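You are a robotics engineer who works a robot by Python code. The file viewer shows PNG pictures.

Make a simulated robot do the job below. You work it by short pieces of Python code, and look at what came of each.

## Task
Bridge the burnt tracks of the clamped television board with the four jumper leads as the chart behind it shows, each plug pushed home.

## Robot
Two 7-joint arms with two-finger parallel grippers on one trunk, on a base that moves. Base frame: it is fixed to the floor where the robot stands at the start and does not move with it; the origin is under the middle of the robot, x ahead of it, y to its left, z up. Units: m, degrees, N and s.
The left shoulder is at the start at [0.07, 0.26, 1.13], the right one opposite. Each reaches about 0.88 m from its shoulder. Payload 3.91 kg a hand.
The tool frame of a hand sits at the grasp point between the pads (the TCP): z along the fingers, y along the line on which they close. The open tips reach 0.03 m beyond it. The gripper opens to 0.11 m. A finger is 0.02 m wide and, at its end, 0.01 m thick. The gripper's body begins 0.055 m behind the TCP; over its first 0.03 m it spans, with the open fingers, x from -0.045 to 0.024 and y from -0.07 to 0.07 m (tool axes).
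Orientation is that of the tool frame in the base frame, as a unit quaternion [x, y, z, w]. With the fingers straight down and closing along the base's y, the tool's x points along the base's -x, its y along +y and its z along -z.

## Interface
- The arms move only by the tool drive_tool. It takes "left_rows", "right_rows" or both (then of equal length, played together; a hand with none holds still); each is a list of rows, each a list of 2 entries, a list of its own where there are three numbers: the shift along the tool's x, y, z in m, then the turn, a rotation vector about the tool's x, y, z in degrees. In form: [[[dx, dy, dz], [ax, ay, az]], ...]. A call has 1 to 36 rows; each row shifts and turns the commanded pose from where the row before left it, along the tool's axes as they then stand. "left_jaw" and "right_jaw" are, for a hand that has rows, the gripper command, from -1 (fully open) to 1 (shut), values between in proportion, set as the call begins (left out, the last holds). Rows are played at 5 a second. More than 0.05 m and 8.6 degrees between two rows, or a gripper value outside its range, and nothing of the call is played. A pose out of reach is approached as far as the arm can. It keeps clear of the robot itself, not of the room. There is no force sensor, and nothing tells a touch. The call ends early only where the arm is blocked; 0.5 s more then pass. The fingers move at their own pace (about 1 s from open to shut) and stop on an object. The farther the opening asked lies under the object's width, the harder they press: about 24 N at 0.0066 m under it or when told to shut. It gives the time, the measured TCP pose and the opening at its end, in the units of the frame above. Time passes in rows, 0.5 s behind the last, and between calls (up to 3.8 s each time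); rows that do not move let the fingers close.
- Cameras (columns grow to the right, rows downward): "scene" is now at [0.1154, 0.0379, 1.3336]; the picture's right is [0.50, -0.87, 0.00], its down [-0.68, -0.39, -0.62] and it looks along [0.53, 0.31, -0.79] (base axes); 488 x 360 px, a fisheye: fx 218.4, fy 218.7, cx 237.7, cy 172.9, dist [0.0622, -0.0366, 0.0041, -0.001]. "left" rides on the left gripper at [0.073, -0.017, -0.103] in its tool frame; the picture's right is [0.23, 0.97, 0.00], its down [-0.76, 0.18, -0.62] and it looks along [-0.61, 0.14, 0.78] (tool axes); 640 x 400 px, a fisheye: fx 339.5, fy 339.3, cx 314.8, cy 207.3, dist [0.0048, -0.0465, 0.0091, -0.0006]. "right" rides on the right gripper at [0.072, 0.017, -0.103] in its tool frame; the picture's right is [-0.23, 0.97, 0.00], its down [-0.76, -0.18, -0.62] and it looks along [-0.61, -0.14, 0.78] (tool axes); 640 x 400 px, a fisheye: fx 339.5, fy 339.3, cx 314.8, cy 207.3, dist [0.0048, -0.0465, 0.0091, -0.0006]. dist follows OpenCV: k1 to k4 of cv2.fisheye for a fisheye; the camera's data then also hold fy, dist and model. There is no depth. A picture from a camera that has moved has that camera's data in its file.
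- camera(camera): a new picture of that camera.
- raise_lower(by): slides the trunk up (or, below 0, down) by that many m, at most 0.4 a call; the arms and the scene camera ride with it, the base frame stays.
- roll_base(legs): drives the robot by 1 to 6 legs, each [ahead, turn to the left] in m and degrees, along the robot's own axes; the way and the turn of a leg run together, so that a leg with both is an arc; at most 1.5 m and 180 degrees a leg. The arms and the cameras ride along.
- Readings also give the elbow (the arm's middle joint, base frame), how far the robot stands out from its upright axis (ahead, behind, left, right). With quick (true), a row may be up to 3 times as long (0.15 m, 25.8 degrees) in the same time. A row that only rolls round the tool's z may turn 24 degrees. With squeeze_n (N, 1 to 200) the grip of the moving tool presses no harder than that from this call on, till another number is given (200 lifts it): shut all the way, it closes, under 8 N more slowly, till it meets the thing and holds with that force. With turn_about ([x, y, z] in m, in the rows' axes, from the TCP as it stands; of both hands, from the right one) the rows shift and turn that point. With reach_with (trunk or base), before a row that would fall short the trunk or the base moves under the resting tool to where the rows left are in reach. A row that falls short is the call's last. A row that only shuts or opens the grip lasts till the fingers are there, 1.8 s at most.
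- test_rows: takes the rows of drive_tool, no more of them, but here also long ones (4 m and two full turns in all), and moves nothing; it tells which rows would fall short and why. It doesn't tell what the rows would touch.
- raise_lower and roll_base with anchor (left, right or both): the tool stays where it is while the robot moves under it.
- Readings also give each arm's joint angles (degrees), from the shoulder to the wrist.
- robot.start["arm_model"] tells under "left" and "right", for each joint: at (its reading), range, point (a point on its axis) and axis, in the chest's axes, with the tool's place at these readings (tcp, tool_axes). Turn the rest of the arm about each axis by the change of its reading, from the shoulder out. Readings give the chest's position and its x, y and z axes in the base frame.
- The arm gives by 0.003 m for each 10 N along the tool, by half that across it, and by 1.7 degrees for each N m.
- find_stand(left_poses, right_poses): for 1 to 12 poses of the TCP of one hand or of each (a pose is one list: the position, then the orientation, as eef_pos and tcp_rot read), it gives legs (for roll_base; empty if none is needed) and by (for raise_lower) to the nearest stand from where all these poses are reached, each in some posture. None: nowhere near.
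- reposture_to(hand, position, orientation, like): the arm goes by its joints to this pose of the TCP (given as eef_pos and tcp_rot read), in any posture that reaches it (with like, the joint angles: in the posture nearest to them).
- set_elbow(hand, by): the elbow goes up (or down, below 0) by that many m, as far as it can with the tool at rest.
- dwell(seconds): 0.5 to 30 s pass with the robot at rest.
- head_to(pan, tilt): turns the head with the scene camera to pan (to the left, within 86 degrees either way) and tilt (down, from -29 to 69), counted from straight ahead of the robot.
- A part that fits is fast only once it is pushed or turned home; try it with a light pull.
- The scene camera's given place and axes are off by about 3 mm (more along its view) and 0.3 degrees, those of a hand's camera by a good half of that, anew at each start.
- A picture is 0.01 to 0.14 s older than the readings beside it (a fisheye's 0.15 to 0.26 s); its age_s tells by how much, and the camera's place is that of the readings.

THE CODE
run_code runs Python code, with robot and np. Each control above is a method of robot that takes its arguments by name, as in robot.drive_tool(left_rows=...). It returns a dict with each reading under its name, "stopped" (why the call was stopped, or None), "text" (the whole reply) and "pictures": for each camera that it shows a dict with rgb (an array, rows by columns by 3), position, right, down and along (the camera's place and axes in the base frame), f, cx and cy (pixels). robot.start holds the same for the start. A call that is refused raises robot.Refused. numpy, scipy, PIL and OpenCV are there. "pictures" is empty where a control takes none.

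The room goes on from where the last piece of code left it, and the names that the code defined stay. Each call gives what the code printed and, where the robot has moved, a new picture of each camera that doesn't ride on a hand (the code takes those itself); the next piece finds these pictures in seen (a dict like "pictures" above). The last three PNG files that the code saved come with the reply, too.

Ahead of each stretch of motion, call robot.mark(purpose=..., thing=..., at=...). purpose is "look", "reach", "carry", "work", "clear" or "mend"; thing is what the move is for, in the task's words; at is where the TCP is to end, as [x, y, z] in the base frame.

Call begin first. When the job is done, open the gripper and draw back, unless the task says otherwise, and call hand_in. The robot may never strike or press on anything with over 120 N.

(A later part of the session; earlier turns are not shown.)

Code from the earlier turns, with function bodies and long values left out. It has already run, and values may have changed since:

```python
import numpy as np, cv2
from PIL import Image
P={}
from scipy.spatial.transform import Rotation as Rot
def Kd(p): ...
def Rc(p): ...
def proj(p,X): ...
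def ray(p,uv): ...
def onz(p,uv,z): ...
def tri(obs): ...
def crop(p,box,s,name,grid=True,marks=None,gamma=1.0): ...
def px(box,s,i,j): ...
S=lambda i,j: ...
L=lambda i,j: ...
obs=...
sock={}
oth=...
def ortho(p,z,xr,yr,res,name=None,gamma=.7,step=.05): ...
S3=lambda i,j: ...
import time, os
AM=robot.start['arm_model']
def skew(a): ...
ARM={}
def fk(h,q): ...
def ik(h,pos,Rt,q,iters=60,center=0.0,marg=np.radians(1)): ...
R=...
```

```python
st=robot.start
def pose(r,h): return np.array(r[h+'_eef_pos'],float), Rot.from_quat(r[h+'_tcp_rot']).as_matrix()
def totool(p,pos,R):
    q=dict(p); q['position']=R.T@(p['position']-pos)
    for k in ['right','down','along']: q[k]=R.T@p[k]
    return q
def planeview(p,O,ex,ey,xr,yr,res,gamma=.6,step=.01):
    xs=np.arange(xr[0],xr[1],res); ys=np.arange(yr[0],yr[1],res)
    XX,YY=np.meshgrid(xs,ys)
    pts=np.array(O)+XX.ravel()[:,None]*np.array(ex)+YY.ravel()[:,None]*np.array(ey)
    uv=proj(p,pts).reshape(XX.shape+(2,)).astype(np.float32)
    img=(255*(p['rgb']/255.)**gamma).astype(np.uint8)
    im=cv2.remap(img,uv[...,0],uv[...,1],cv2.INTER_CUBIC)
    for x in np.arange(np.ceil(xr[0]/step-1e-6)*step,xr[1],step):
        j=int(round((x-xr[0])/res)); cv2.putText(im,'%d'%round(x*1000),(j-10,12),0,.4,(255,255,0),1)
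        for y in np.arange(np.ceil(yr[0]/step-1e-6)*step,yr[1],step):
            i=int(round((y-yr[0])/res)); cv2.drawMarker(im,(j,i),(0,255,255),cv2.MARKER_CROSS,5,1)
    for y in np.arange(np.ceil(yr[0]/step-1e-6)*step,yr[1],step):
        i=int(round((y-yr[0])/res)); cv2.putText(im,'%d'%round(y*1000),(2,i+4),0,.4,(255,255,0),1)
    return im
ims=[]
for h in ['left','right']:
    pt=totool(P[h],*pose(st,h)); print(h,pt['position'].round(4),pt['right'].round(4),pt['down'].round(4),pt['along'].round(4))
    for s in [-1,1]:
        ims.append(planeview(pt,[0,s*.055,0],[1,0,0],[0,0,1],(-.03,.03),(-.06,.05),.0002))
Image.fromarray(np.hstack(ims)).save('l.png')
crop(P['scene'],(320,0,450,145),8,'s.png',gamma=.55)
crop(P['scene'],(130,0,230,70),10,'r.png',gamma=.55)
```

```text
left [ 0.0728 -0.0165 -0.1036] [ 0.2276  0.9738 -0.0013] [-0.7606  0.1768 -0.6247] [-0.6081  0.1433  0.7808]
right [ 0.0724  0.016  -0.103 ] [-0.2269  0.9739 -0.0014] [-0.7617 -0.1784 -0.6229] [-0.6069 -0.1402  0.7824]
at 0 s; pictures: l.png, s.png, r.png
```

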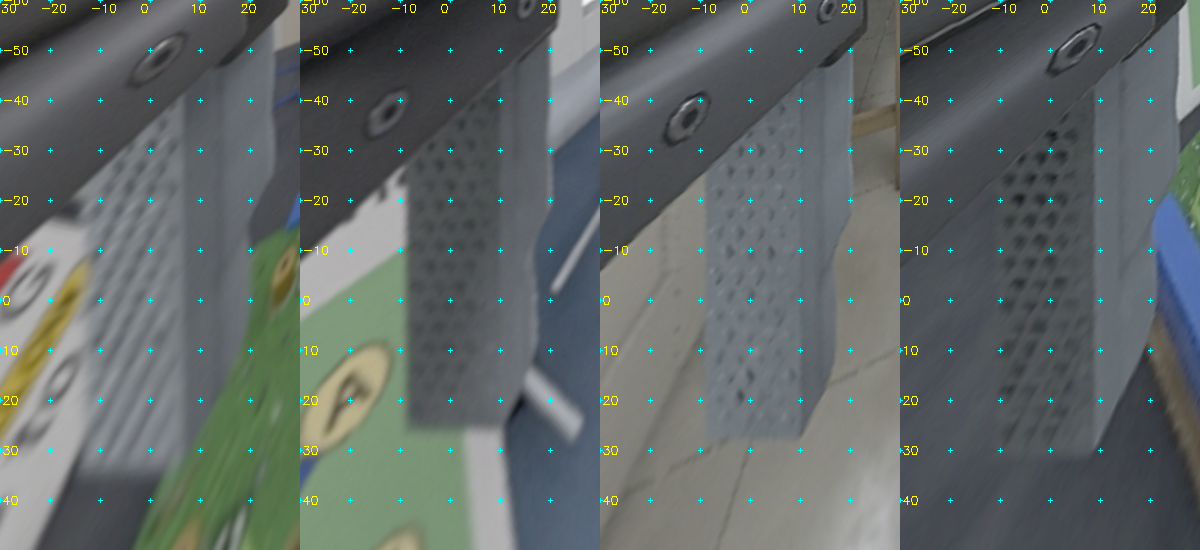

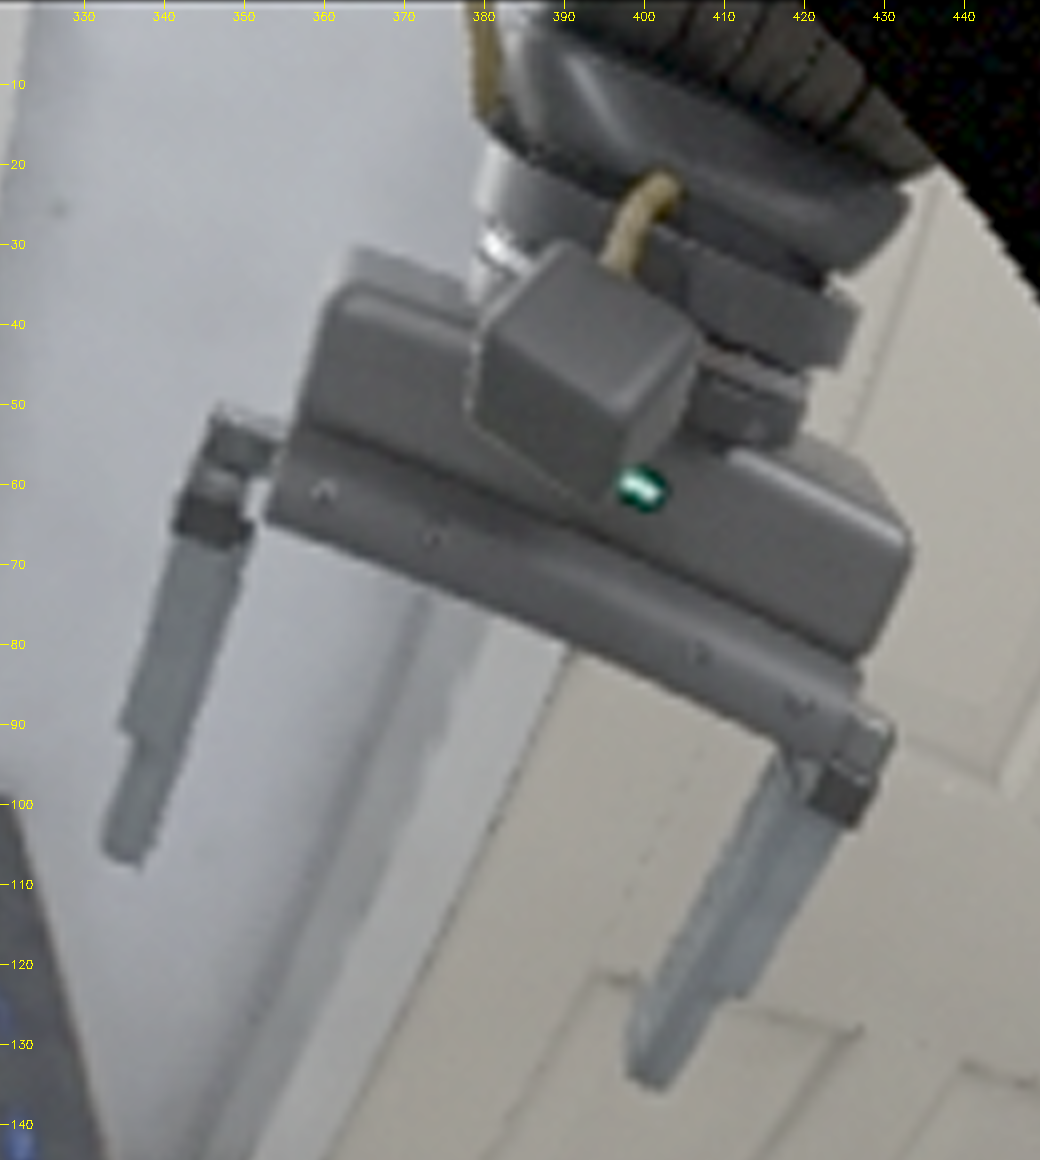

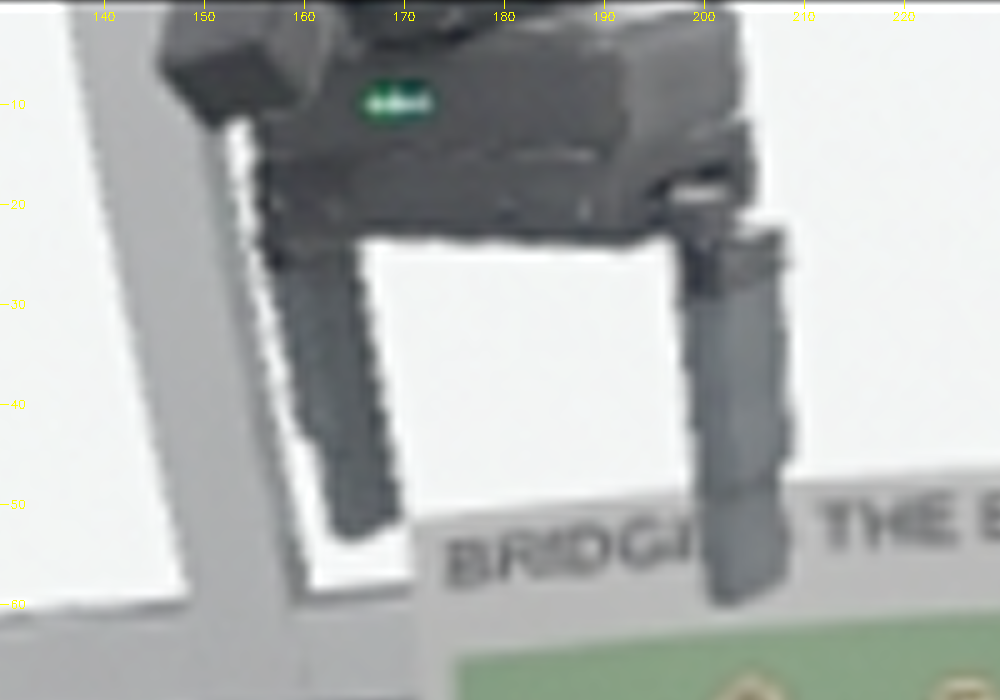

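```python
TH=np.radians(22.3); V=np.array([np.cos(TH),np.sin(TH),0]); Wv=np.array([-np.sin(TH),np.cos(TH),0]); Z=np.array([0,0,1.])
def vw(X): X=np.array(X); return np.round([X[0]*V[0]+X[1]*V[1],X[0]*Wv[0]+X[1]*Wv[1]],3)
def hd(a): a=np.radians(a); return np.array([np.cos(a),np.sin(a),0])
def Rz(a): return Rot.from_euler('z',a,degrees=True).as_matrix()
def Rpick(al,phi,flip=1):
    a=hd(al); f=np.radians(phi); z=np.sin(f)*a-np.cos(f)*Z; x=(np.cos(f)*a+np.sin(f)*Z)*flip
    return np.array([x,np.cross(z,x),z]).T
def Rins(be,phi,flip=1):
    b=hd(be); f=np.radians(phi); z=np.cos(f)*b-np.sin(f)*Z; x=(-np.sin(f)*b-np.cos(f)*Z)*flip
    return np.array([x,np.cross(z,x),z]).T
plugs={'y1':((.489,.032),123),'y2':((.5215,.0547),121),'b1':((.746,.047),201),'b2':((.73,.085),200),'w1':((.915,.162),12),'w2':((.92,.12),12),'r1':((.368,.28),-61),'r2':((.403,.299),-61)}
for k in plugs: print(k,vw(plugs[k][0]))
for k in sock: print(k,vw(sock[k]))
def tochest(stand,pos,R):
    x,y,h,z=stand; M=Rz(h); return (pos-np.array([x,y,z]))@M, M.T@R
def stand_vw(v,w,h,z): X=v*V+w*Wv; return (X[0],X[1],h+22.3,z)
rng=np.random.default_rng(0)
def seeds(h,n):
    s=np.radians(np.array([30,35,-20,70,0,30,0])+rng.uniform(-1,1,(n,7))*np.array([40,35,70,40,60,80,170])); return s
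def margin(h,q):
    A=ARM[h]; return np.degrees(np.minimum(q-A['lo'],A['hi']-q).min(1))
def best(h,items,n=8):
    # items: list of (stand,pos,R)
    ps=[];Rs=[]
    for s,p,R in items:
        a,b=tochest(s,p,R); ps+= [a]*n; Rs+=[b]*n
    q,err=ik(h,np.array(ps),np.array(Rs),seeds(h,len(ps)),iters=60,center=.06)
    m=margin(h,q); m[err>.003]=-1
    _,_,pp,_=fk(h,q); sg=1 if h=='left' else -1
    el=pp[:,3]; m[(el[:,1]*sg<.2)&(el[:,0]<.22)]=-1; m[q[:,1]>np.radians(100)]=-1
    m=m.reshape(-1,n); i=m.argmax(1); q=q.reshape(-1,n,7)
    return m.max(1), np.degrees(q[np.arange(len(i)),i])
t0=time.time()
stands=[(.10,0.05,0),(.17,-.05,0),(.17,-.2,0),(.2,-.4,25),(.25,-.5,45),(.1,.3,-30),(.55,-.62,90)]
for zc in [1.25,1.42]:
  for s in stands:
    sd=stand_vw(*s,zc); out=''
    for h in ['left','right']:
        items=[]
        for k in ['b1','w1','r1','y1']:
            for fl in [1,-1]:
                R=Rpick(plugs[k][1],45,fl); items.append((sd,np.array([*plugs[k][0],.806])-.025*R[:,2],R))
        m,q=best(h,items); out+=' '+h[0]+': '+' '.join('%s %2d/%2d'%(k,m[2*i],m[2*i+1]) for i,k in enumerate('bwry'))
    print(zc,s,out)
print(time.time()-t0)
```

```text
y1 [ 0.465 -0.156]
y2 [ 0.503 -0.147]
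b1 [ 0.708 -0.24 ]
b2 [ 0.708 -0.198]
w1 [ 0.908 -0.197]
w2 [ 0.897 -0.238]
r1 [0.447 0.119]
r2 [0.486 0.124]
A [0.651 0.162]
B [0.66  0.101]
C [0.657 0.036]
D [ 0.649 -0.029]
E [0.593 0.166]
F [ 0.589 -0.02 ]
G [0.532 0.156]
H [0.527 0.096]
J [0.533 0.033]
K [ 0.529 -0.033]
1.25 (0.1, 0.05, 0)  l: b -1/-1 w -1/-1 r 22/22 y -1/-1 r: b -1/-1 w 38/38 r -1/-1 y 26/34
1.25 (0.17, -0.05, 0)  l: b -1/-1 w -1/-1 r 14/14 y -1/-1 r: b  1/ 1 w 37/37 r -1/-1 y 21/21
1.25 (0.17, -0.2, 0)  l: b -1/-1 w 25/25 r 20/25 y -1/-1 r: b -1/-1 w 15/15 r -1/-1 y 27/27
1.25 (0.2, -0.4, 25)  l: b -1/-1 w 12/11 r  8/33 y -1/-1 r: b  4/-1 w 19/22 r -1/-1 y 32/32
1.25 (0.25, -0.5, 45)  l: b -1/-1 w -1/-1 r  4/ 2 y -1/-1 r: b 10/25 w 23/22 r -1/-1 y 32/32
1.25 (0.1, 0.3, -30)  l: b -1/-1 w -1/-1 r 22/22 y -1/-1 r: b -1/-1 w -1/-1 r -1/-1 y  7/11
1.25 (0.55, -0.62, 90)  l: b -1/-1 w -1/-1 r -1/-1 y 14/14 r: b 30/30 w  2/ 2 r -1/-1 y 26/26
1.42 (0.1, 0.05, 0)  l: b -1/-1 w -1/-1 r 30/54 y -1/-1 r: b -1/-1 w -1/-1 r -1/-1 y 19/51
1.42 (0.17, -0.05, 0)  l: b -1/-1 w -1/-1 r 21/47 y -1/-1 r: b -1/-1 w -1/-1 r -1/-1 y 20/53
1.42 (0.17, -0.2, 0)  l: b -1/-1 w -1/-1 r 18/57 y -1/-1 r: b -1/-1 w -1/-1 r -1/-1 y 28/42
1.42 (0.2, -0.4, 25)  l: b -1/-1 w -1/-1 r 11/22 y  1/-1 r: b -1/-1 w -1/-1 r -1/-1 y 34/35
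1.42 (0.25, -0.5, 45)  l: b -1/-1 w -1/-1 r -1/-1 y 10/ 9 r: b -1/-1 w -1/-1 r -1/-1 y 34/35
1.42 (0.1, 0.3, -30)  l: b -1/-1 w -1/-1 r 39/49 y -1/-1 r: b -1/-1 w -1/-1 r  7/ 6 y -1/-1
1.42 (0.55, -0.62, 90)  l: b -1/-1 w -1/-1 r -1/-1 y 34/31 r: b 26/55 w  4/10 r -1/-1 y 19/19
4.231390953063965
at 0 s; pictures: none, as the robot has not moved
```

```python
t0=time.time()
def seeds(h,n):
    s=np.radians(np.array([50,40,-40,70,0,30,0])+rng.uniform(-1,1,(n,7))*np.array([60,45,90,40,60,80,170])); return s
ZC=[1.0,1.1,1.2,1.3,1.4]
for s in [(.12,0,0),(.19,0,0),(.19,-.1,0),(.19,-.1,15),(.19,-.1,30),(.19,-.2,15),(.19,-.25,30),(.19,-.35,30),(.22,-.45,45)]:
    out=''
    for h,k,phi in [('right','b2',45),('right','b2',30),('right','w2',45),('right','y1',45),('left','r1',45)]:
        items=[]
        for zc in ZC:
            R=Rpick(plugs[k][1],phi,1); items.append((stand_vw(*s,zc),np.array([*plugs[k][0],.806])-.025*R[:,2],R))
        m,q=best(h,items,12); out+=' | %s%d '%(k,phi)+' '.join('%2d'%x for x in m)
    print(s,out)
print(time.time()-t0)
```

```text
(0.12, 0, 0)  | b245 -1 -1 -1 -1 -1 | b230 -1 -1  3 -1 -1 | w245 27 38 46 39 -1 | y145  5 11 22 25 21 | r145 -1 -1 11 27 27
(0.19, 0, 0)  | b245 -1 -1 -1  4 -1 | b230  5 10 11  5  9 | w245 23 30 45 49 38 | y145 -1 -1 11 22 17 | r145 -1 -1  3 20 21
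(0.19, -0.1, 0)  | b245  1 -1 -1 -1 -1 | b230  8 12  9  5 -1 | w245 20 27 40 37 26 | y145 -1 -1 11 27 23 | r145 -1 -1  6 20 17
(0.19, -0.1, 15)  | b245  0  6 -1 -1 -1 | b230  7  7 12 16 13 | w245 15 19 35 52 49 | y145 -1 -1  3 20 20 | r145 -1  2 14 25 20
(0.19, -0.1, 30)  | b245  6 10 14 17  8 | b230 15 15  5 14 22 | w245  6 15 31 48 59 | y145 -1 -1 -1 15 16 | r145  9 15 26 27 21
(0.19, -0.2, 15)  | b245  1  4  2  4 -1 | b230  4  5 10 15 13 | w245 15 16 31 44 35 | y145 -1 -1  7 24 27 | r145  6 12 23 19 17
(0.19, -0.25, 30)  | b245  3  6 12 10  8 | b230  4  3  0 11 21 | w245  9  9 22 39 49 | y145 -1 -1  3 20 27 | r145 26 30 24 18 16
(0.19, -0.35, 30)  | b245  7  9  7  2 -1 | b230 10  9  6 13 15 | w245 10 10 21 39 33 | y145 -1  3 14 30 35 | r145 24 18 14 13 16
(0.22, -0.45, 45)  | b245 15 13  9  8 -1 | b230 19 16 12 10 21 | w245  6  6 12 27 39 | y145  0  6 18 32 41 | r145  6  8  7  8 -1
6.802889585494995
at 0 s; pictures: none, as the robot has not moved
```

```python
t0=time.time()
for s in [(.16,-.12,25),(.16,-.25,30),(.15,-.05,10)]:
  for zc in [1.2,1.32]:
    print('stand',s,zc)
    for h,k,phi,bs in [('left','A',55,[-120,-90,-70,-45]),('left','B',55,[-120,-90,-70,-45]),('left','E',55,[-90,-70,-45,-20]),('left','G',45,[-70,-45,-20,0]),('right','H',45,[0,20,45,70]),('right','J',45,[0,20,45,70]),('right','F',45,[20,45,70,90]),('right','C',55,[45,70,90,110])]:
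        items=[]
        for b in bs:
            R=Rins(b+22.3,phi,1); items.append((stand_vw(*s,zc),sock[k]+.02*Z-.025*R[:,2],R))
        m,q=best(h,items,12); print('   ',h,k,' '.join('%4d:%2d'%x for x in zip(bs,m)), q[1].round(0))
print(time.time()-t0)
```

```text
stand (0.16, -0.12, 25) 1.2
    left A -120:14  -90:35  -70:39  -45:41 [  93.   17. -111.   74.  -48.   36.   42.]
    left B -120:16  -90:34  -70:40  -45:40 [  92.   12. -109.   75.  -47.   32.   48.]
    left E  -90:36  -70:39  -45:31  -20:23 [  89.   32. -104.  101.  -44.   12.   66.]
    left G  -70:30  -45:17  -20: 8    0: 6 [ 60.  46. -72. 126. -51. -19.  82.]
    right H    0:-1   20:-1   45:10   70:14 [ 103.  -22. -119.  117.  -83.  -30. -123.]
    right J    0:-1   20:-1   45: 6   70: 5 [   0.  -19.  -20.  134.  -83. -114.   87.]
    right F   20:-1   45: 3   70: 5   90:11 [ 24.  26. -61. 141.  11. -97.  38.]
    right C   45:10   70:24   90:30  110:38 [  87.   30. -102.  120.  -51.  -31.  124.]
stand (0.16, -0.12, 25) 1.32
    left A -120: 2  -90:34  -70:41  -45:46 [  79.   12. -111.   59.  -48.   34.   30.]
    left B -120: 5  -90:30  -70:38  -45:42 [  76.    7. -105.   59.  -52.   27.   31.]
    left E  -90:37  -70:42  -45:43  -20:35 [  74.   29. -102.   89.  -42.    7.   52.]
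    left G  -70:44  -45:32  -20:24    0:21 [ 38.  42. -64. 112. -44. -21.  56.]
    right H    0:-1   20: 8   45: 2   70:28 [  48.    3. -105.  106.   10. -106.   98.]
    right J    0:-1   20: 5   45:21   70:20 [  36.   12.  -86.  116.  -28. -109.  117.]
    right F   20:13   45:19   70:20   90:26 [  1.  16. -53. 125.  47. -69. -13.]
    right C   45:27   70:36   90:42  110:44 [ 59.  31. -87. 107. -44. -40.  95.]
stand (0.16, -0.25, 30) 1.2
    left A -120: 2  -90:19  -70:35  -45:41 [  93.    8. -128.   44.  -50.   62.   22.]
    left B -120:-1  -90:26  -70:38  -45:41 [  93.    7. -120.   52.  -50.   53.   29.]
    left E  -90:28  -70:36  -45:40  -20:37 [  92.   31. -109.   81.  -47.   30.   48.]
    left G  -70:41  -45:35  -20:22    0:16 [ 69.  52. -80. 108. -46.   3.  66.]
    right H    0:-1   20: 1   45:16   70:24 [  45.  -12.  -75.   95.  -10. -114.   92.]
    right J    0:-1   20:-1   45:12   70:21 [  46.   -1.  -81.  109.   -0. -114.   88.]
    right F   20:-1   45:16   70:18   90:23 [ 26.  10. -52. 125. -12. -99.  53.]
    right C   45:15   70:33   90:39  110:41 [  89.   16. -104.  103.  -50.  -28.  129.]
stand (0.16, -0.25, 30) 1.32
    left A -120:-1  -90:16  -70:36  -45:44 [ 58.  -5.  34.  20. -36. -98. -92.]
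    left B -120:-1  -90:17  -70:36  -45:45 [  80.   -0. -129.   34.  -41.   58.   26.]
    left E  -90:27  -70:39  -45:44  -20:47 [  78.   27. -107.   67.  -45.   28.   37.]
    left G  -70:43  -45:48  -20:36    0:31 [ 59.  47. -88.  96. -33.   4.  53.]
    right H    0: 4   20:12   45:23   70:31 [ 43. -11. -82.  80. -29. -99. 118.]
    right J    0: 1   20: 9   45:29   70:35 [  38.   -2.  -79.   95.  -35. -105.  120.]
    right F   20:13   45:32   70:32   90:37 [ 40.  19. -92. 111.  29. -80.  52.]
    right C   45:29   70:40   90:43  110:41 [ 65.  18. -92.  92. -43. -38. 103.]
stand (0.15, -0.05, 10) 1.2
    left A -120:29  -90:37  -70:38  -45:27 [  91.   35. -106.   95.  -46.   21.   55.]
    left B -120:31  -90:39  -70:39  -45:29 [  90.   28. -105.   94.  -45.   18.   61.]
    left E  -90:35  -70:25  -45:16  -20:10 [ 82.  46. -94. 118. -49.  -3.  77.]
    left G  -70:14  -45: 4  -20:-1    0:-1 [  83.   53. -115.  140.  -21.  -38.   91.]
    right H    0:-1   20:-1   45:15   70:16 [ -7. -22. -63. 120.  83. -41. -59.]
    right J    0:-1   20:-1   45: 7   70: 8 [  19.    1.  -55.  132.  -40. -114.   81.]
    right F   20: 8   45: 7   70:12   90:20 [  4.  -0. -35. 137.  21. -95. -19.]
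    right C   45:21   70:32   90:39  110:40 [  87.   23. -101.  112.  -47.  -22.  110.]
stand (0.15, -0.05, 10) 1.32
    left A -120:30  -90:40  -70:44  -45:40 [  76.   31. -104.   83.  -44.   17.   43.]
    left B -120:31  -90:40  -70:45  -45:41 [  75.   25. -103.   82.  -43.   13.   47.]
    left E  -90:40  -70:38  -45:29  -20:24 [ 65.  43. -94. 106. -41.  -8.  61.]
    left G  -70:29  -45:19  -20:14    0:14 [ 14.  43. -41. 124. -46. -36.  57.]
    right H    0: 3   20:15   45:30   70:31 [ 44.   3. -99. 108. -12. -99. 104.]
    right J    0:-1   20:15   45:22   70:24 [  49.   11. -107.  118.   -5.  -99.  105.]
    right F   20:24   45:22   70:27   90:34 [ -1.  10. -28. 122. -29. -67.  28.]
    right C   45:35   70:43   90:44  110:41 [ 66.  23. -95. 100. -40. -28.  88.]
4.774612903594971
at 0 s; pictures: none, as the robot has not moved
```

```python
t0=time.time()
def evalstand(sd,n=16,show=False):
    itR=[];itL=[];nR=[];nL=[]
    for k,phi in [('b2',40),('w2',45),('y1',45)]:
        R=Rpick(plugs[k][1],phi,1); itR.append((sd,np.array([*plugs[k][0],.806])-.025*R[:,2],R)); nR.append(k)
    R=Rpick(plugs['r1'][1],45,1); itL.append((sd,np.array([*plugs['r1'][0],.806])-.025*R[:,2],R)); nL.append('r1')
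    for k,phi,b in [('H',45,55),('J',40,55),('F',45,70),('C',55,80)]:
        R=Rins(b+22.3,phi,1); itR.append((sd,sock[k]+.02*Z-.025*R[:,2],R)); nR.append(k)
    for k,phi,b in [('A',55,-70),('B',55,-65),('E',55,-65),('G',45,-40)]:
        R=Rins(b+22.3,phi,1); itL.append((sd,sock[k]+.02*Z-.025*R[:,2],R)); nL.append(k)
    mR,qR=best('right',itR,n); mL,qL=best('left',itL,n)
    if show:
        for a,b,c in list(zip(nR,mR,qR))+list(zip(nL,mL,qL)): print('  ',a,round(b),c.round(0))
    return ' '.join('%s:%2d'%x for x in list(zip(nR,mR))+list(zip(nL,mL)))
for s in [(.15,-.15,30),(.15,-.22,30),(.15,-.22,40),(.16,-.30,35),(.17,-.35,40),(.15,-.15,40)]:
    for zc in [1.27,1.35]:
        print(s,zc,evalstand(stand_vw(*s,zc)))
evalstand(stand_vw(.15,-.22,35,1.33),40,True)
print(time.time()-t0)
```

```text
(0.15, -0.15, 30) 1.27 b2:15 w2:44 y1:13 H:24 J:14 F:14 C:34 r1:28 A:37 B:34 E:40 G:31
(0.15, -0.15, 30) 1.35 b2: 6 w2:55 y1:23 H:35 J:27 F:25 C:43 r1:23 A:33 B:31 E:43 G:42
(0.15, -0.22, 30) 1.27 b2:13 w2:42 y1:16 H:30 J:25 F:22 C:41 r1:23 A:37 B:38 E:39 G:37
(0.15, -0.22, 30) 1.35 b2: 9 w2:52 y1:29 H:31 J:37 F:33 C:46 r1:20 A:33 B:34 E:41 G:48
(0.15, -0.22, 40) 1.27 b2:16 w2:38 y1:12 H:27 J:18 F:14 C:34 r1:23 A:18 B:20 E:34 G:47
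(0.15, -0.22, 40) 1.35 b2:20 w2:51 y1:25 H:39 J:31 F:26 C:44 r1:19 A: 3 B:13 E:29 G:52
(0.16, -0.3, 35) 1.27 b2:15 w2:34 y1:19 H:23 J:32 F:29 C:40 r1:18 A:20 B:32 E:36 G:48
(0.16, -0.3, 35) 1.35 b2: 2 w2:49 y1:33 H:24 J:32 F:39 C:40 r1:16 A: 1 B:25 E:35 G:53
(0.17, -0.35, 40) 1.27 b2:14 w2:30 y1:20 H:21 J:31 F:33 C:39 r1:14 A:-1 B:17 E:24 G:47
(0.17, -0.35, 40) 1.35 b2: 5 w2:44 y1:34 H:22 J:30 F:42 C:39 r1:10 A:-1 B:-1 E:14 G:51
(0.15, -0.15, 40) 1.27 b2:17 w2:43 y1:10 H:17 J: 8 F: 7 C:24 r1:27 A:19 B:18 E:33 G:40
(0.15, -0.15, 40) 1.35 b2:20 w2:54 y1:19 H:29 J:22 F:19 C:34 r1:22 A:12 B:12 E:29 G:49
   b2 15 [  70.   19. -132.   37.  -64.   59.  148.]
   w2 50 [ 49.  41. -83.  77. -33. -65. -38.]
   y1 25 [  34.   51. -105.  119.    7.  -27. -144.]
   H 37 [ 43.  14. -89. 104.  -0. -77.  75.]
   J 31 [  8.   9. -63. 113.  52. -60.  -9.]
   F 27 [  6.  18. -26. 117. -41. -59.  45.]
   C 46 [ 64.  30. -93.  98. -38. -31.  91.]
   r1 21 [  70.   25. -122.   76.  -26.   32. -151.]
   A 24 [  78.    1. -121.   37.  -38.   45.   40.]
   B 26 [  76.    3. -110.   49.  -41.   29.   46.]
   E 41 [  76.   18. -106.   64.  -43.   24.   42.]
   G 50 [ 58.  38. -86.  94. -34.  -4.  56.]
5.299992561340332
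at 0 s; pictures: none, as the robot has not moved
```

```python
LOG=[]; ST={'r':robot.start}
def show(r):
    print('t',r['clock'],'stopped',r['stopped'],'base',r['robot x, y, heading'],'chest',r['chest position'])
    for h in ['left','right']: print(' ',h,r[h+'_eef_pos'],r[h+'_tcp_rot'],r[h+'_gripper_width'],r[h+'_joint angles'])
def snap(tag,cams=('scene','left','right')):
    d={'tag':tag}
    for c in cams:
        r=robot.camera(camera=c); d[c]=r['pictures'][c]
    d['r']={k:v for k,v in r.items() if k!='pictures'}
    if 'left_eef_pos' not in d['r']: d['r']={k:v for k,v in ST['r'].items() if k!='pictures'}
    LOG.append(d); return d
LOG.append(dict(tag='start',r={k:v for k,v in robot.start.items() if k!='pictures'},**P))
sd=stand_vw(.15,-.19,32,1.33); print(sd)
dx,dy=sd[0]-.0044,sd[1]-.0023; a=np.degrees(np.arctan2(dy,dx))
robot.mark(purpose='reach',thing='yellow jumper lead',at=[0.499,0.017,0.83])
r=robot.raise_lower(by=0.2); show(r)
r=robot.roll_base(legs=[[0,float(a)],[float(np.hypot(dx,dy)),0],[0,float(sd[2]-a)]]); show(r)
r=robot.head_to(pan=-12,tilt=56); show(r); ST['r']=r; print(r['text'])
d=snap('stand'); print(d['r'].keys())
Image.fromarray(d['scene']['rgb']).resize((1464,1080),Image.LANCZOS).save('s.png')
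Image.fromarray(np.vstack([d['left']['rgb'],d['right']['rgb']])).resize((960,1200),Image.LANCZOS).save('l.png')
```

```text
(np.float64(0.2108781280683783), np.float64(-0.11887142256394784), 54.3, 1.33)
t 3.1 stopped None base [0.0044, 0.0023, -0.0] chest [0.0003, 0.0006, 1.3278]
  left [0.491, 0.3993, 1.3695] [0.0, 1.0, -0.002, 0.001] 0.11 [-27.8, 146.9, 37.2, 89.3, -83.6, 47.9, 124.8]
  right [0.4578, -0.018, 1.3705] [0.0, 1.0, 0.0, 0.0] 0.1096 [150.9, -2.2, -124.2, 92.0, -49.3, 59.6, -172.4]
t 10.3 stopped None base [0.206, -0.1239, 54.7] chest [0.208, -0.1245, 1.3263]
  left [0.1648, 0.5058, 1.3708] [-0.459, 0.888, 0.001, 0.002] 0.11 [-27.7, 147.0, 37.0, 89.2, -83.6, 48.0, 124.6]
  right [0.4868, 0.2379, 1.3695] [-0.46, 0.888, 0.0, 0.0] 0.1096 [151.0, -2.1, -124.2, 92.0, -49.2, 59.6, -172.4]
t 11.8 stopped None base [0.206, -0.1239, 54.7] chest [0.208, -0.1244, 1.3262]
  left [0.1652, 0.506, 1.3707] [-0.459, 0.888, 0.001, 0.002] 0.11 [-27.7, 147.0, 37.0, 89.1, -83.6, 48.0, 124.6]
  right [0.4869, 0.2379, 1.3694] [-0.46, 0.888, 0.0, 0.0] 0.1096 [151.0, -2.1, -124.2, 92.0, -49.2, 59.6, -172.4]
clock: 11.8
left_eef_pos: [0.1652, 0.506, 1.3707]
left_tcp_rot: [-0.459, 0.888, 0.001, 0.002]
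left_gripper_width: 0.11
left_joint angles: [-27.7, 147.0, 37.0, 89.1, -83.6, 48.0, 124.6]
left_elbow: [-0.0195, 0.3331, 1.6069]
right_eef_pos: [0.4869, 0.2379, 1.3694]
right_tcp_rot: [-0.46, 0.888, 0.0, 0.0]
right_gripper_width: 0.1096
right_joint angles: [151.0, -2.1, -124.2, 92.0, -49.2, 59.6, -172.4]
right_elbow: [0.5419, -0.0358, 1.6505]
trunk travel left (down, up): [-0.838, 0.102]
robot x, y, heading: [0.206, -0.1239, 54.7]
stands out: [0.543, 0.284, 0.534, 0.326]
chest position: [0.208, -0.1244, 1.3262]
chest axes: [[0.5779, 0.8161, -0.0002], [-0.8161, 0.5779, -0.0002], [-0.0001, 0.0003, 1.0]]
head pan, tilt: [-12.0, 56.1]
dict_keys(['stopped', 'text', 'clock', 'left_eef_pos', 'left_tcp_rot', 'left_gripper_width', 'left_joint angles', 'left_elbow', 'right_eef_pos', 'right_tcp_rot', 'right_gripper_width', 'right_joint angles', 'right_elbow', 'trunk travel left (down, up)', 'robot x, y, heading', 'stands out', 'chest position', 'chest axes', 'head pan, tilt'])
at 12 s; pictures: scene, s.png, l.png
```

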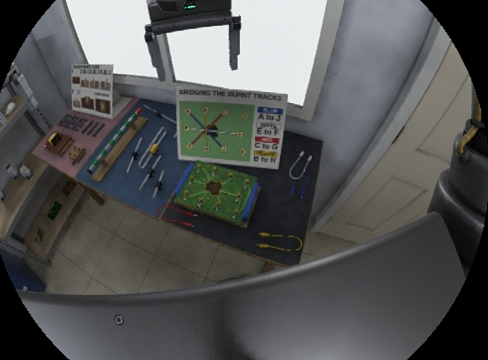

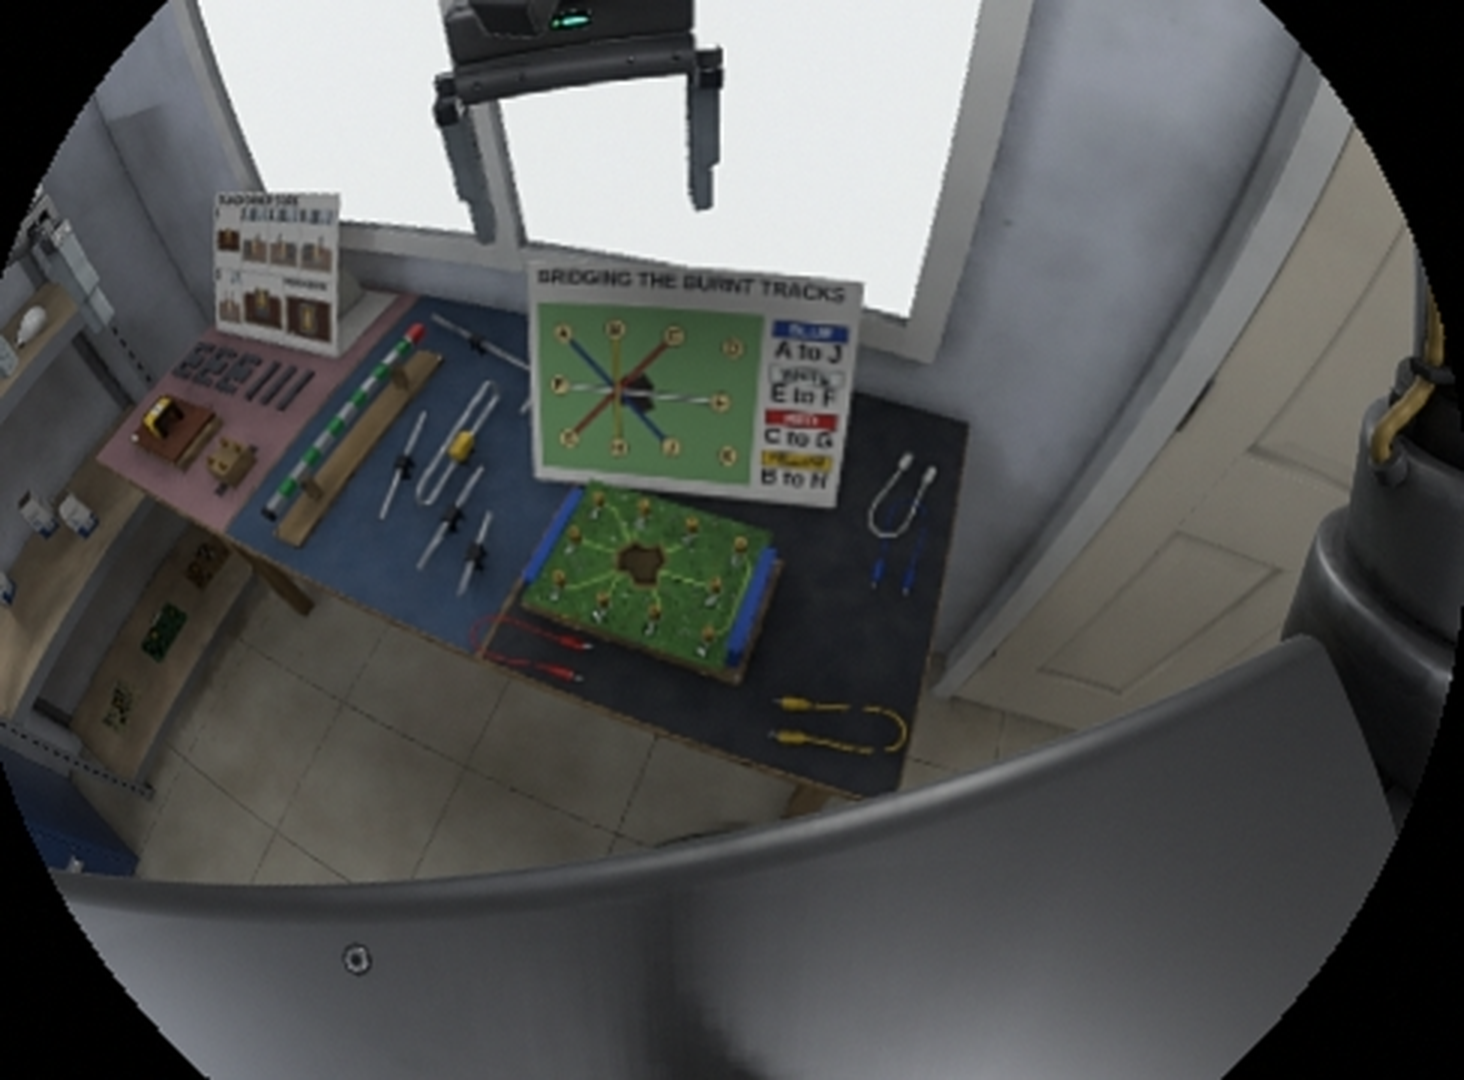

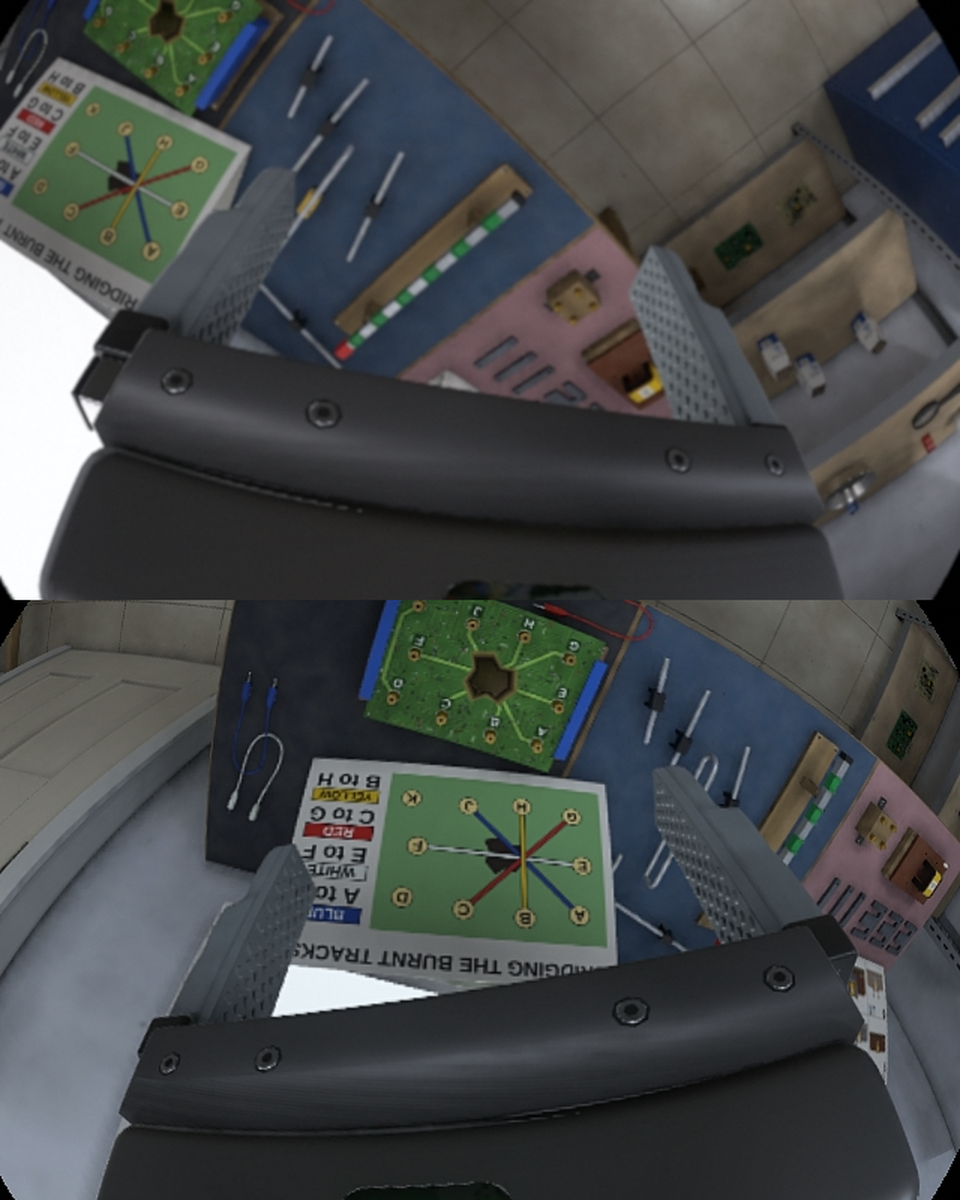

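```python
SK=list('ABCDEFGHJK')
SX=lambda: np.array([sock[k] for k in SK])
crop(d['right'],(130,0,460,160),4,'r.png',marks=proj(d['right'],SX()),gamma=.75)
crop(d['left'],(0,0,240,100),5,'l.png',marks=proj(d['left'],SX()),gamma=.75)
def chest(r):
    return np.array(r['chest position']), np.array(r['chest axes']).T
def fkw(h,q,r=None):
    c,M=chest(r or ST['r']); p,R,ps,axs=fk(h,q); return p@M.T+c, M@R, ps@M.T+c
def ikw(h,pos,R,q,r=None,**k):
    c,M=chest(r or ST['r']); return ik(h,(np.array(pos)-c)@M,M.T@R,q,**k)
def qof(h,r=None): return np.radians((r or ST['r'])[h+'_joint angles'])
for h in ['left','right']:
    p,R,ps=fkw(h,qof(h)); pm,Rm=pose(ST['r'],h); print(h,(p[0]-pm).round(4),np.degrees(Rot.from_matrix(R[0]@Rm.T).as_rotvec()).round(2))
def rows_from(p0,R0,poses):
    rows=[]; p,R=p0,R0
    for pn,Rn in poses:
        rows.append([[float(x) for x in R.T@(pn-p)],[float(x) for x in np.degrees(Rot.from_matrix(R.T@Rn).as_rotvec())]]); p,R=pn,Rn
    return rows
def lin(p0,R0,p1,R1,n):
    rv=Rot.from_matrix(R0.T@R1).as_rotvec()
    return [(p0+(p1-p0)*t,R0@Rot.from_rotvec(rv*t).as_matrix()) for t in np.arange(1,n+1)/n]
R1=Rpick(123,45); p1=np.array([.489,.032,.806])-.025*R1[:,2]+.07*Z
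p0,R0=pose(ST['r'],'right')
t=robot.test_rows(right_rows=rows_from(p0,R0,lin(p0,R0,p1,R1,20))); print({k:v for k,v in t.items() if k!='pictures'})
```

```text
left [ 0.0003  0.0006 -0.0009] [-0.06 -0.12  0.04]
right [ 0.     -0.0002 -0.0005] [ 0.08  0.01 -0.14]
{'stopped': None, 'text': 'every row is in reach', 'every row is in reach': ''}
at 12 s; pictures: scene, r.png, l.png
```

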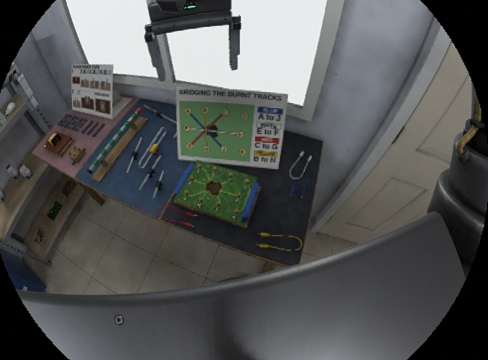

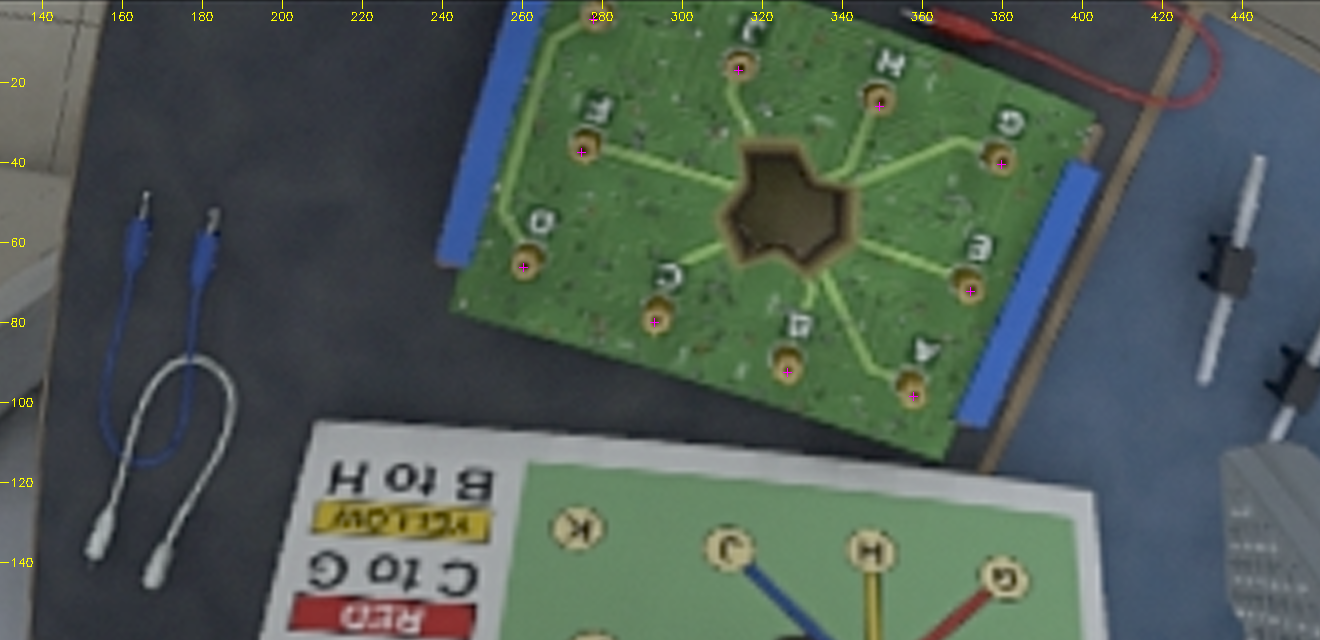

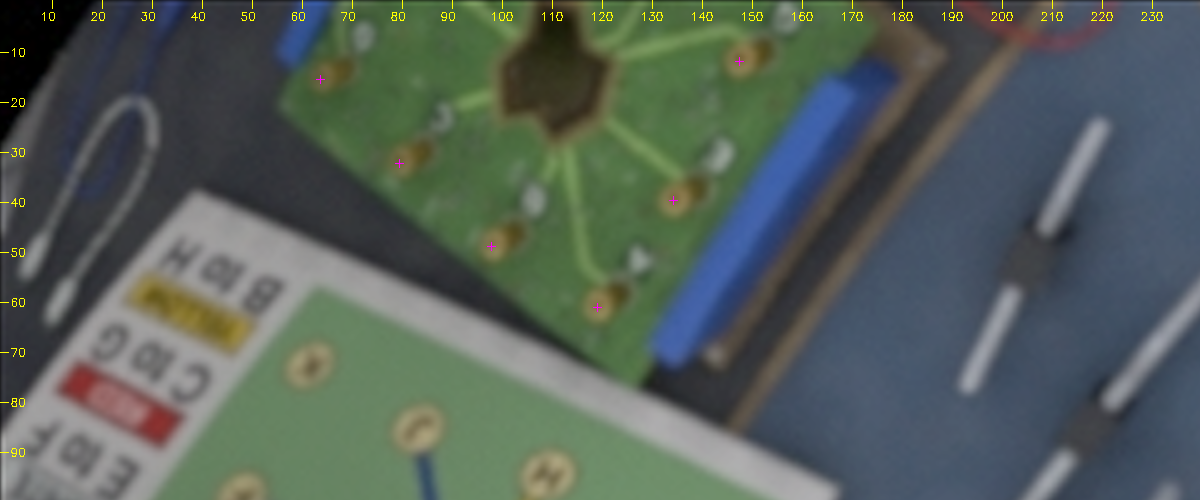

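```python
def cur_stand():
    r=ST['r']; c=r['chest position']; return (c[0],c[1],r['robot x, y, heading'][2],c[2])
sd=cur_stand()
Pvw=lambda v,w,z: v*V+w*Wv+z*Z
for v,w in [(.46,-.1),(.5,-.1),(.55,-.12),(.46,0),(.52,0),(.6,-.15)]:
  for z in [.92,1.0]:
    itL=[];itR=[]
    for b in [-90,-65,-40]:
        R=Rins(b+22.3,55); itL.append((sd,Pvw(v,w,z)-.02*R[:,2],R))
    for b,ph in [(70,90),(100,90),(70,70),(100,70)]:
        R=Rins(b+22.3,ph); itR.append((sd,Pvw(v,w,z+.2)-.07*hd(b+22.3)-.026*R[:,2],R))
    mL,qL=best('left',itL,16); mR,qR=best('right',itR,16)
    print((v,w,z),'L',mL.round(0),qL[1].round(0),'R',mR.round(0),qR[1].round(0))
p0,R0=pose(ST['r'],'left')
R1=Rins(-65+22.3,55); p1=Pvw(.46,.05,1.02)
path=lin(p0,R0,p1,R1,20)+lin(p1,R1,Pvw(.5,-.1,.93),R1,4)+lin(Pvw(.5,-.1,.93),R1,sock['B']+.04*Z,R1,6)
print(robot.test_rows(left_rows=rows_from(p0,R0,path))['text'])
```

```text
(0.46, -0.1, 0.92) L [30. 29. 23.] [  67.   10. -102.  115.  -46.  -26.   80.] R [-1. -1. -1. -1.] [ 116.   -3. -146.   78.   83.  114. -122.]
(0.46, -0.1, 1.0) L [30. 20. 14.] [  82.    8. -102.  124.  -48.  -22.   97.] R [-1. -1. -1. -1.] [  -2.  -22.   -6.  143.  -15. -114.  -58.]
(0.5, -0.1, 0.92) L [27. 31. 28.] [  69.    8. -101.  107.  -46.  -21.   78.] R [-1. -1. -1. -1.] [ 69. -13. -14. 143.  17. 114. -40.]
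(0.5, -0.1, 1.0) L [27. 28. 21.] [  83.    6. -102.  116.  -46.  -16.   93.] R [-1. -1. -1. -1.] [ 161.    8. -146.  143.  -18.   25.  134.]
(0.55, -0.12, 0.92) L [20. 25. 24.] [ 68.   2. -97.  96. -48. -16.  74.] R [-1.  1. -1. -1.] [ 138.   24. -137.  143.  -43.   10.  128.]
(0.55, -0.12, 1.0) L [21. 24. 20.] [ 82.   1. -99. 104. -47. -11.  89.] R [-1.  3. -1. -1.] [ 142.   32. -119.  141.  -58.   28.  128.]
(0.46, 0, 0.92) L [38. 29. 21.] [ 69.  25. -99. 115. -45. -17.  69.] R [-1. 10. -1. -1.] [ 128.    5. -115.  134.  -49.   14.  148.]
(0.46, 0, 1.0) L [31. 20. 12.] [ 80.  25. -98. 124. -49. -13.  83.] R [-1. 13. -1.  1.] [ 135.   10. -105.  131.  -55.   29.  147.]
(0.52, 0, 0.92) L [36. 40. 32.] [  72.   19. -101.  104.  -43.   -9.   68.] R [-1. 16. -1.  5.] [ 124.   12. -115.  128.  -56.   16.  135.]
(0.52, 0, 1.0) L [37. 32. 23.] [  84.   19. -101.  112.  -45.   -6.   80.] R [ 1. 19. -1.  7.] [ 135.   15. -112.  125.  -56.   29.  133.]
(0.6, -0.15, 0.92) L [11. 17. 17.] [ 64.  -6. -89.  81. -54. -15.  66.] R [-1.  5. -1.  2.] [ 130.   39. -126.  139.  -62.   13.  116.]
(0.6, -0.15, 1.0) L [12. 17. 15.] [ 79.  -6. -95.  90. -51.  -8.  83.] R [ 2.  8. -1.  4.] [ 142.   40. -123.  136.  -65.   29.  114.]
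left hand would fall short: row 16, 17, 18, 19, 20, 21, 22, 23, 24, 30 (row 16: joint 1, 2 at its end (1 is at the shoulder); short by 0.003 m and 0.0 degrees; another posture of the arm reaches the last pose; with reach_with the robot looks for a place from which the rows are in reach)
at 12 s; pictures: scene
```

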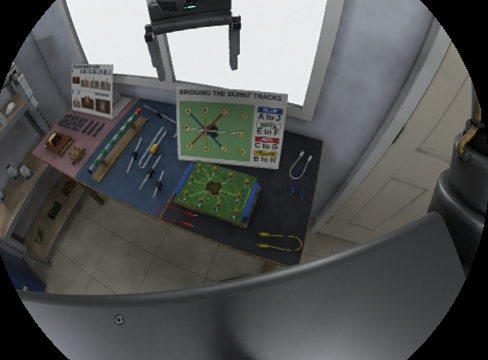

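```python
for zc in [1.326,1.42]:
 sd=cur_stand()[:3]+(zc,); print(zc)
 for v,w in [(.46,-.1),(.55,-.1),(.46,0),(.55,0),(.55,.08),(.46,.1),(.63,-.1)]:
  for z in [1.08,1.18]:
    itR=[]
    for b,ph in [(70,45),(100,45),(70,60),(100,60)]:
        R=Rins(b+22.3,ph); itR.append((sd,Pvw(v,w,z)-.026*R[:,2],R))
    for b,ph in [(70,45),(100,45),(70,80),(100,80)]:
        R=Rpick(b+22.3,ph); itR.append((sd,Pvw(v,w,z)-.026*R[:,2],R))
    mR,qR=best('right',itR,16)
    print((v,w,z),'ins',mR[:4].round(0),qR[1].round(0),'pick',mR[4:].round(0),qR[5].round(0))
```

```text
1.326
(0.46, -0.1, 1.08) ins [-1. -1. -1. -1.] [ 110.   36. -144.  143.   -0.  -23.   92.] pick [-1. -1. -1. -1.] [-65.  96.  -3. 143.  26. -10. 171.]
(0.46, -0.1, 1.18) ins [-1. -1. -1. -1.] [  63.   24.  -97.  143.   83. -114.  -61.] pick [-1. -1. -1. -1.] [ 140.   30. -146.  143.   -3.   -2.  -65.]
(0.55, -0.1, 1.08) ins [-1. -1. -1.  1.] [ 115.   47. -143.  143.   -8.  -21.   90.] pick [-1. -1. -1.  9.] [ 116.   47. -144.  143.   -8.  -21.  -90.]
(0.55, -0.1, 1.18) ins [-1. -1. -1.  1.] [ 108.   25. -146.   60.   83.   90. -171.] pick [-1. -1. -1. -1.] [ 125.  -22.  146.   74.  -83.  114. -171.]
(0.46, 0, 1.08) ins [-1.  1.  1.  5.] [ 112.   17. -134.  143.   -8.  -41.  114.] pick [-1.  1. -1.  5.] [ 112.   17. -135.  143.   -8.  -41.  -66.]
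(0.46, 0, 1.18) ins [-1. -1.  1.  5.] [ 138.   13. -140.  143.   -0.  -23.  129.] pick [-1. -1. -1. -1.] [  10.  -22.  -32.  143.   19. -114.  133.]
(0.55, 0, 1.08) ins [ 3. 11.  5. 15.] [  91.   40. -101.  133.  -38.  -22.  104.] pick [ 3. 11.  5. 16.] [  98.   38. -112.  133.  -29.  -22.  -77.]
(0.55, 0, 1.18) ins [-1.  8.  3. 15.] [ 119.   37. -115.  136.  -29.  -11.  118.] pick [-1.  8. -1.  7.] [ 118.   37. -114.  136.  -30.  -11.  -62.]
(0.55, 0.08, 1.08) ins [11. 24. 11. 29.] [ 84.  28. -89. 120. -47. -21. 104.] pick [16. 23. 12. 25.] [ 85.  28. -91. 121. -46. -21. -76.]
(0.55, 0.08, 1.18) ins [ 3. 21.  8. 29.] [101.  28. -91. 123. -48. -11. 117.] pick [13. 21.  6. 16.] [102.  28. -92. 123. -48. -11. -63.]
(0.46, 0.1, 1.08) ins [ 9. 18. -1. 24.] [ 88.  15. -95. 126. -49. -33. 120.] pick [11. 18. 10. 18.] [ 89.  15. -97. 126. -47. -33. -59.]
(0.46, 0.1, 1.18) ins [ 5. 15. -1. 24.] [106.  15. -93. 129. -50. -21. 135.] pick [11. 15.  4.  9.] [105.  15. -93. 129. -51. -21. -45.]
(0.63, -0.1, 1.08) ins [ 1. 14.  5. 15.] [ 64.  60. -63. 130. -57.  -5.  85.] pick [ 1. 14.  5. 22.] [ 75.  61. -78. 130. -48.  -5. -94.]
(0.63, -0.1, 1.18) ins [-1. 11.  5. 14.] [104.  62. -94. 133. -47.   5. 100.] pick [-1. 11. -1. 13.] [105.  62. -96. 133. -46.   5. -80.]
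1.42
(0.46, -0.1, 1.08) ins [-1. -1. -1. -1.] [ 28.  22. -28.  50.  83. 114. 171.] pick [-1. -1. -1. 13.] [  79.   44. -131.  143.   -0.  -42. -111.]
(0.46, -0.1, 1.18) ins [-1. -1. -1. -1.] [ 112.   35. -145.  143.   -0.  -22.   93.] pick [-1. -1. -1. -1.] [  33.   19.  -73.  143.   83. -114.  107.]
(0.55, -0.1, 1.08) ins [-1.  8.  1.  8.] [  76.   56. -109.  136.  -22.  -25.   75.] pick [-1.  8. 11. 23.] [  77.   56. -111.  136.  -21.  -25. -105.]
(0.55, -0.1, 1.18) ins [-1. -1. -1.  1.] [ 118.   46. -146.  143.   -6.  -20.   91.] pick [-1. -1. -1.  8.] [ 118.   46. -146.  143.   -6.  -20.  -89.]
(0.46, 0, 1.08) ins [ 5.  9.  5. 11.] [  80.   28. -117.  135.  -20.  -45.   94.] pick [ 5.  9. -1. 19.] [  83.   27. -121.  135.  -16.  -45.  -86.]
(0.46, 0, 1.18) ins [-1. -1.  1.  5.] [ 115.   15. -138.  143.   -4.  -40.  114.] pick [-1. -1. -1.  5.] [-65. 146.  48. 143. -11. -23. -74.]
(0.55, 0, 1.08) ins [11. 19. 15. 21.] [ 55.  39. -71. 125. -51. -28.  82.] pick [11. 19. 13. 29.] [ 56.  40. -73. 125. -50. -28. -97.]
(0.55, 0, 1.18) ins [ 2. 11.  4. 15.] [ 100.   38. -114.  133.  -28.  -22.  104.] pick [ 2. 11.  4. 15.] [ 101.   37. -115.  133.  -28.  -22.  -76.]
(0.55, 0.08, 1.08) ins [24. 31. 21. 34.] [ 65.  29. -83. 113. -44. -27.  85.] pick [24. 30. 19. 37.] [ 67.  29. -87. 114. -42. -27. -94.]
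(0.55, 0.08, 1.18) ins [10. 23. 10. 29.] [ 85.  28. -89. 121. -47. -21. 104.] pick [16. 23. 10. 24.] [ 85.  28. -90. 121. -47. -21. -75.]
(0.46, 0.1, 1.08) ins [21. 25.  9. 29.] [ 64.  18. -87. 119. -48. -40.  96.] pick [21. 25.  5. 30.] [ 66.  18. -89. 119. -46. -40. -83.]
(0.46, 0.1, 1.18) ins [ 8. 17. -1. 24.] [ 89.  15. -95. 127. -49. -32. 121.] pick [11. 17. 11. 17.] [ 89.  15. -95. 127. -49. -32. -59.]
(0.63, -0.1, 1.08) ins [ 9. 21. 12. 21.] [ 48.  58. -63. 123. -48. -11.  69.] pick [ 9. 21. 20. 34.] [  46.   57.  -59.  123.  -51.  -11. -111.]
(0.63, -0.1, 1.18) ins [ 1. 13.  5. 14.] [ 65.  60. -63. 131. -57.  -5.  86.] pick [ 1. 13.  5. 22.] [ 65.  60. -63. 131. -56.  -5. -93.]
at 12 s; pictures: none, as the robot has not moved
```

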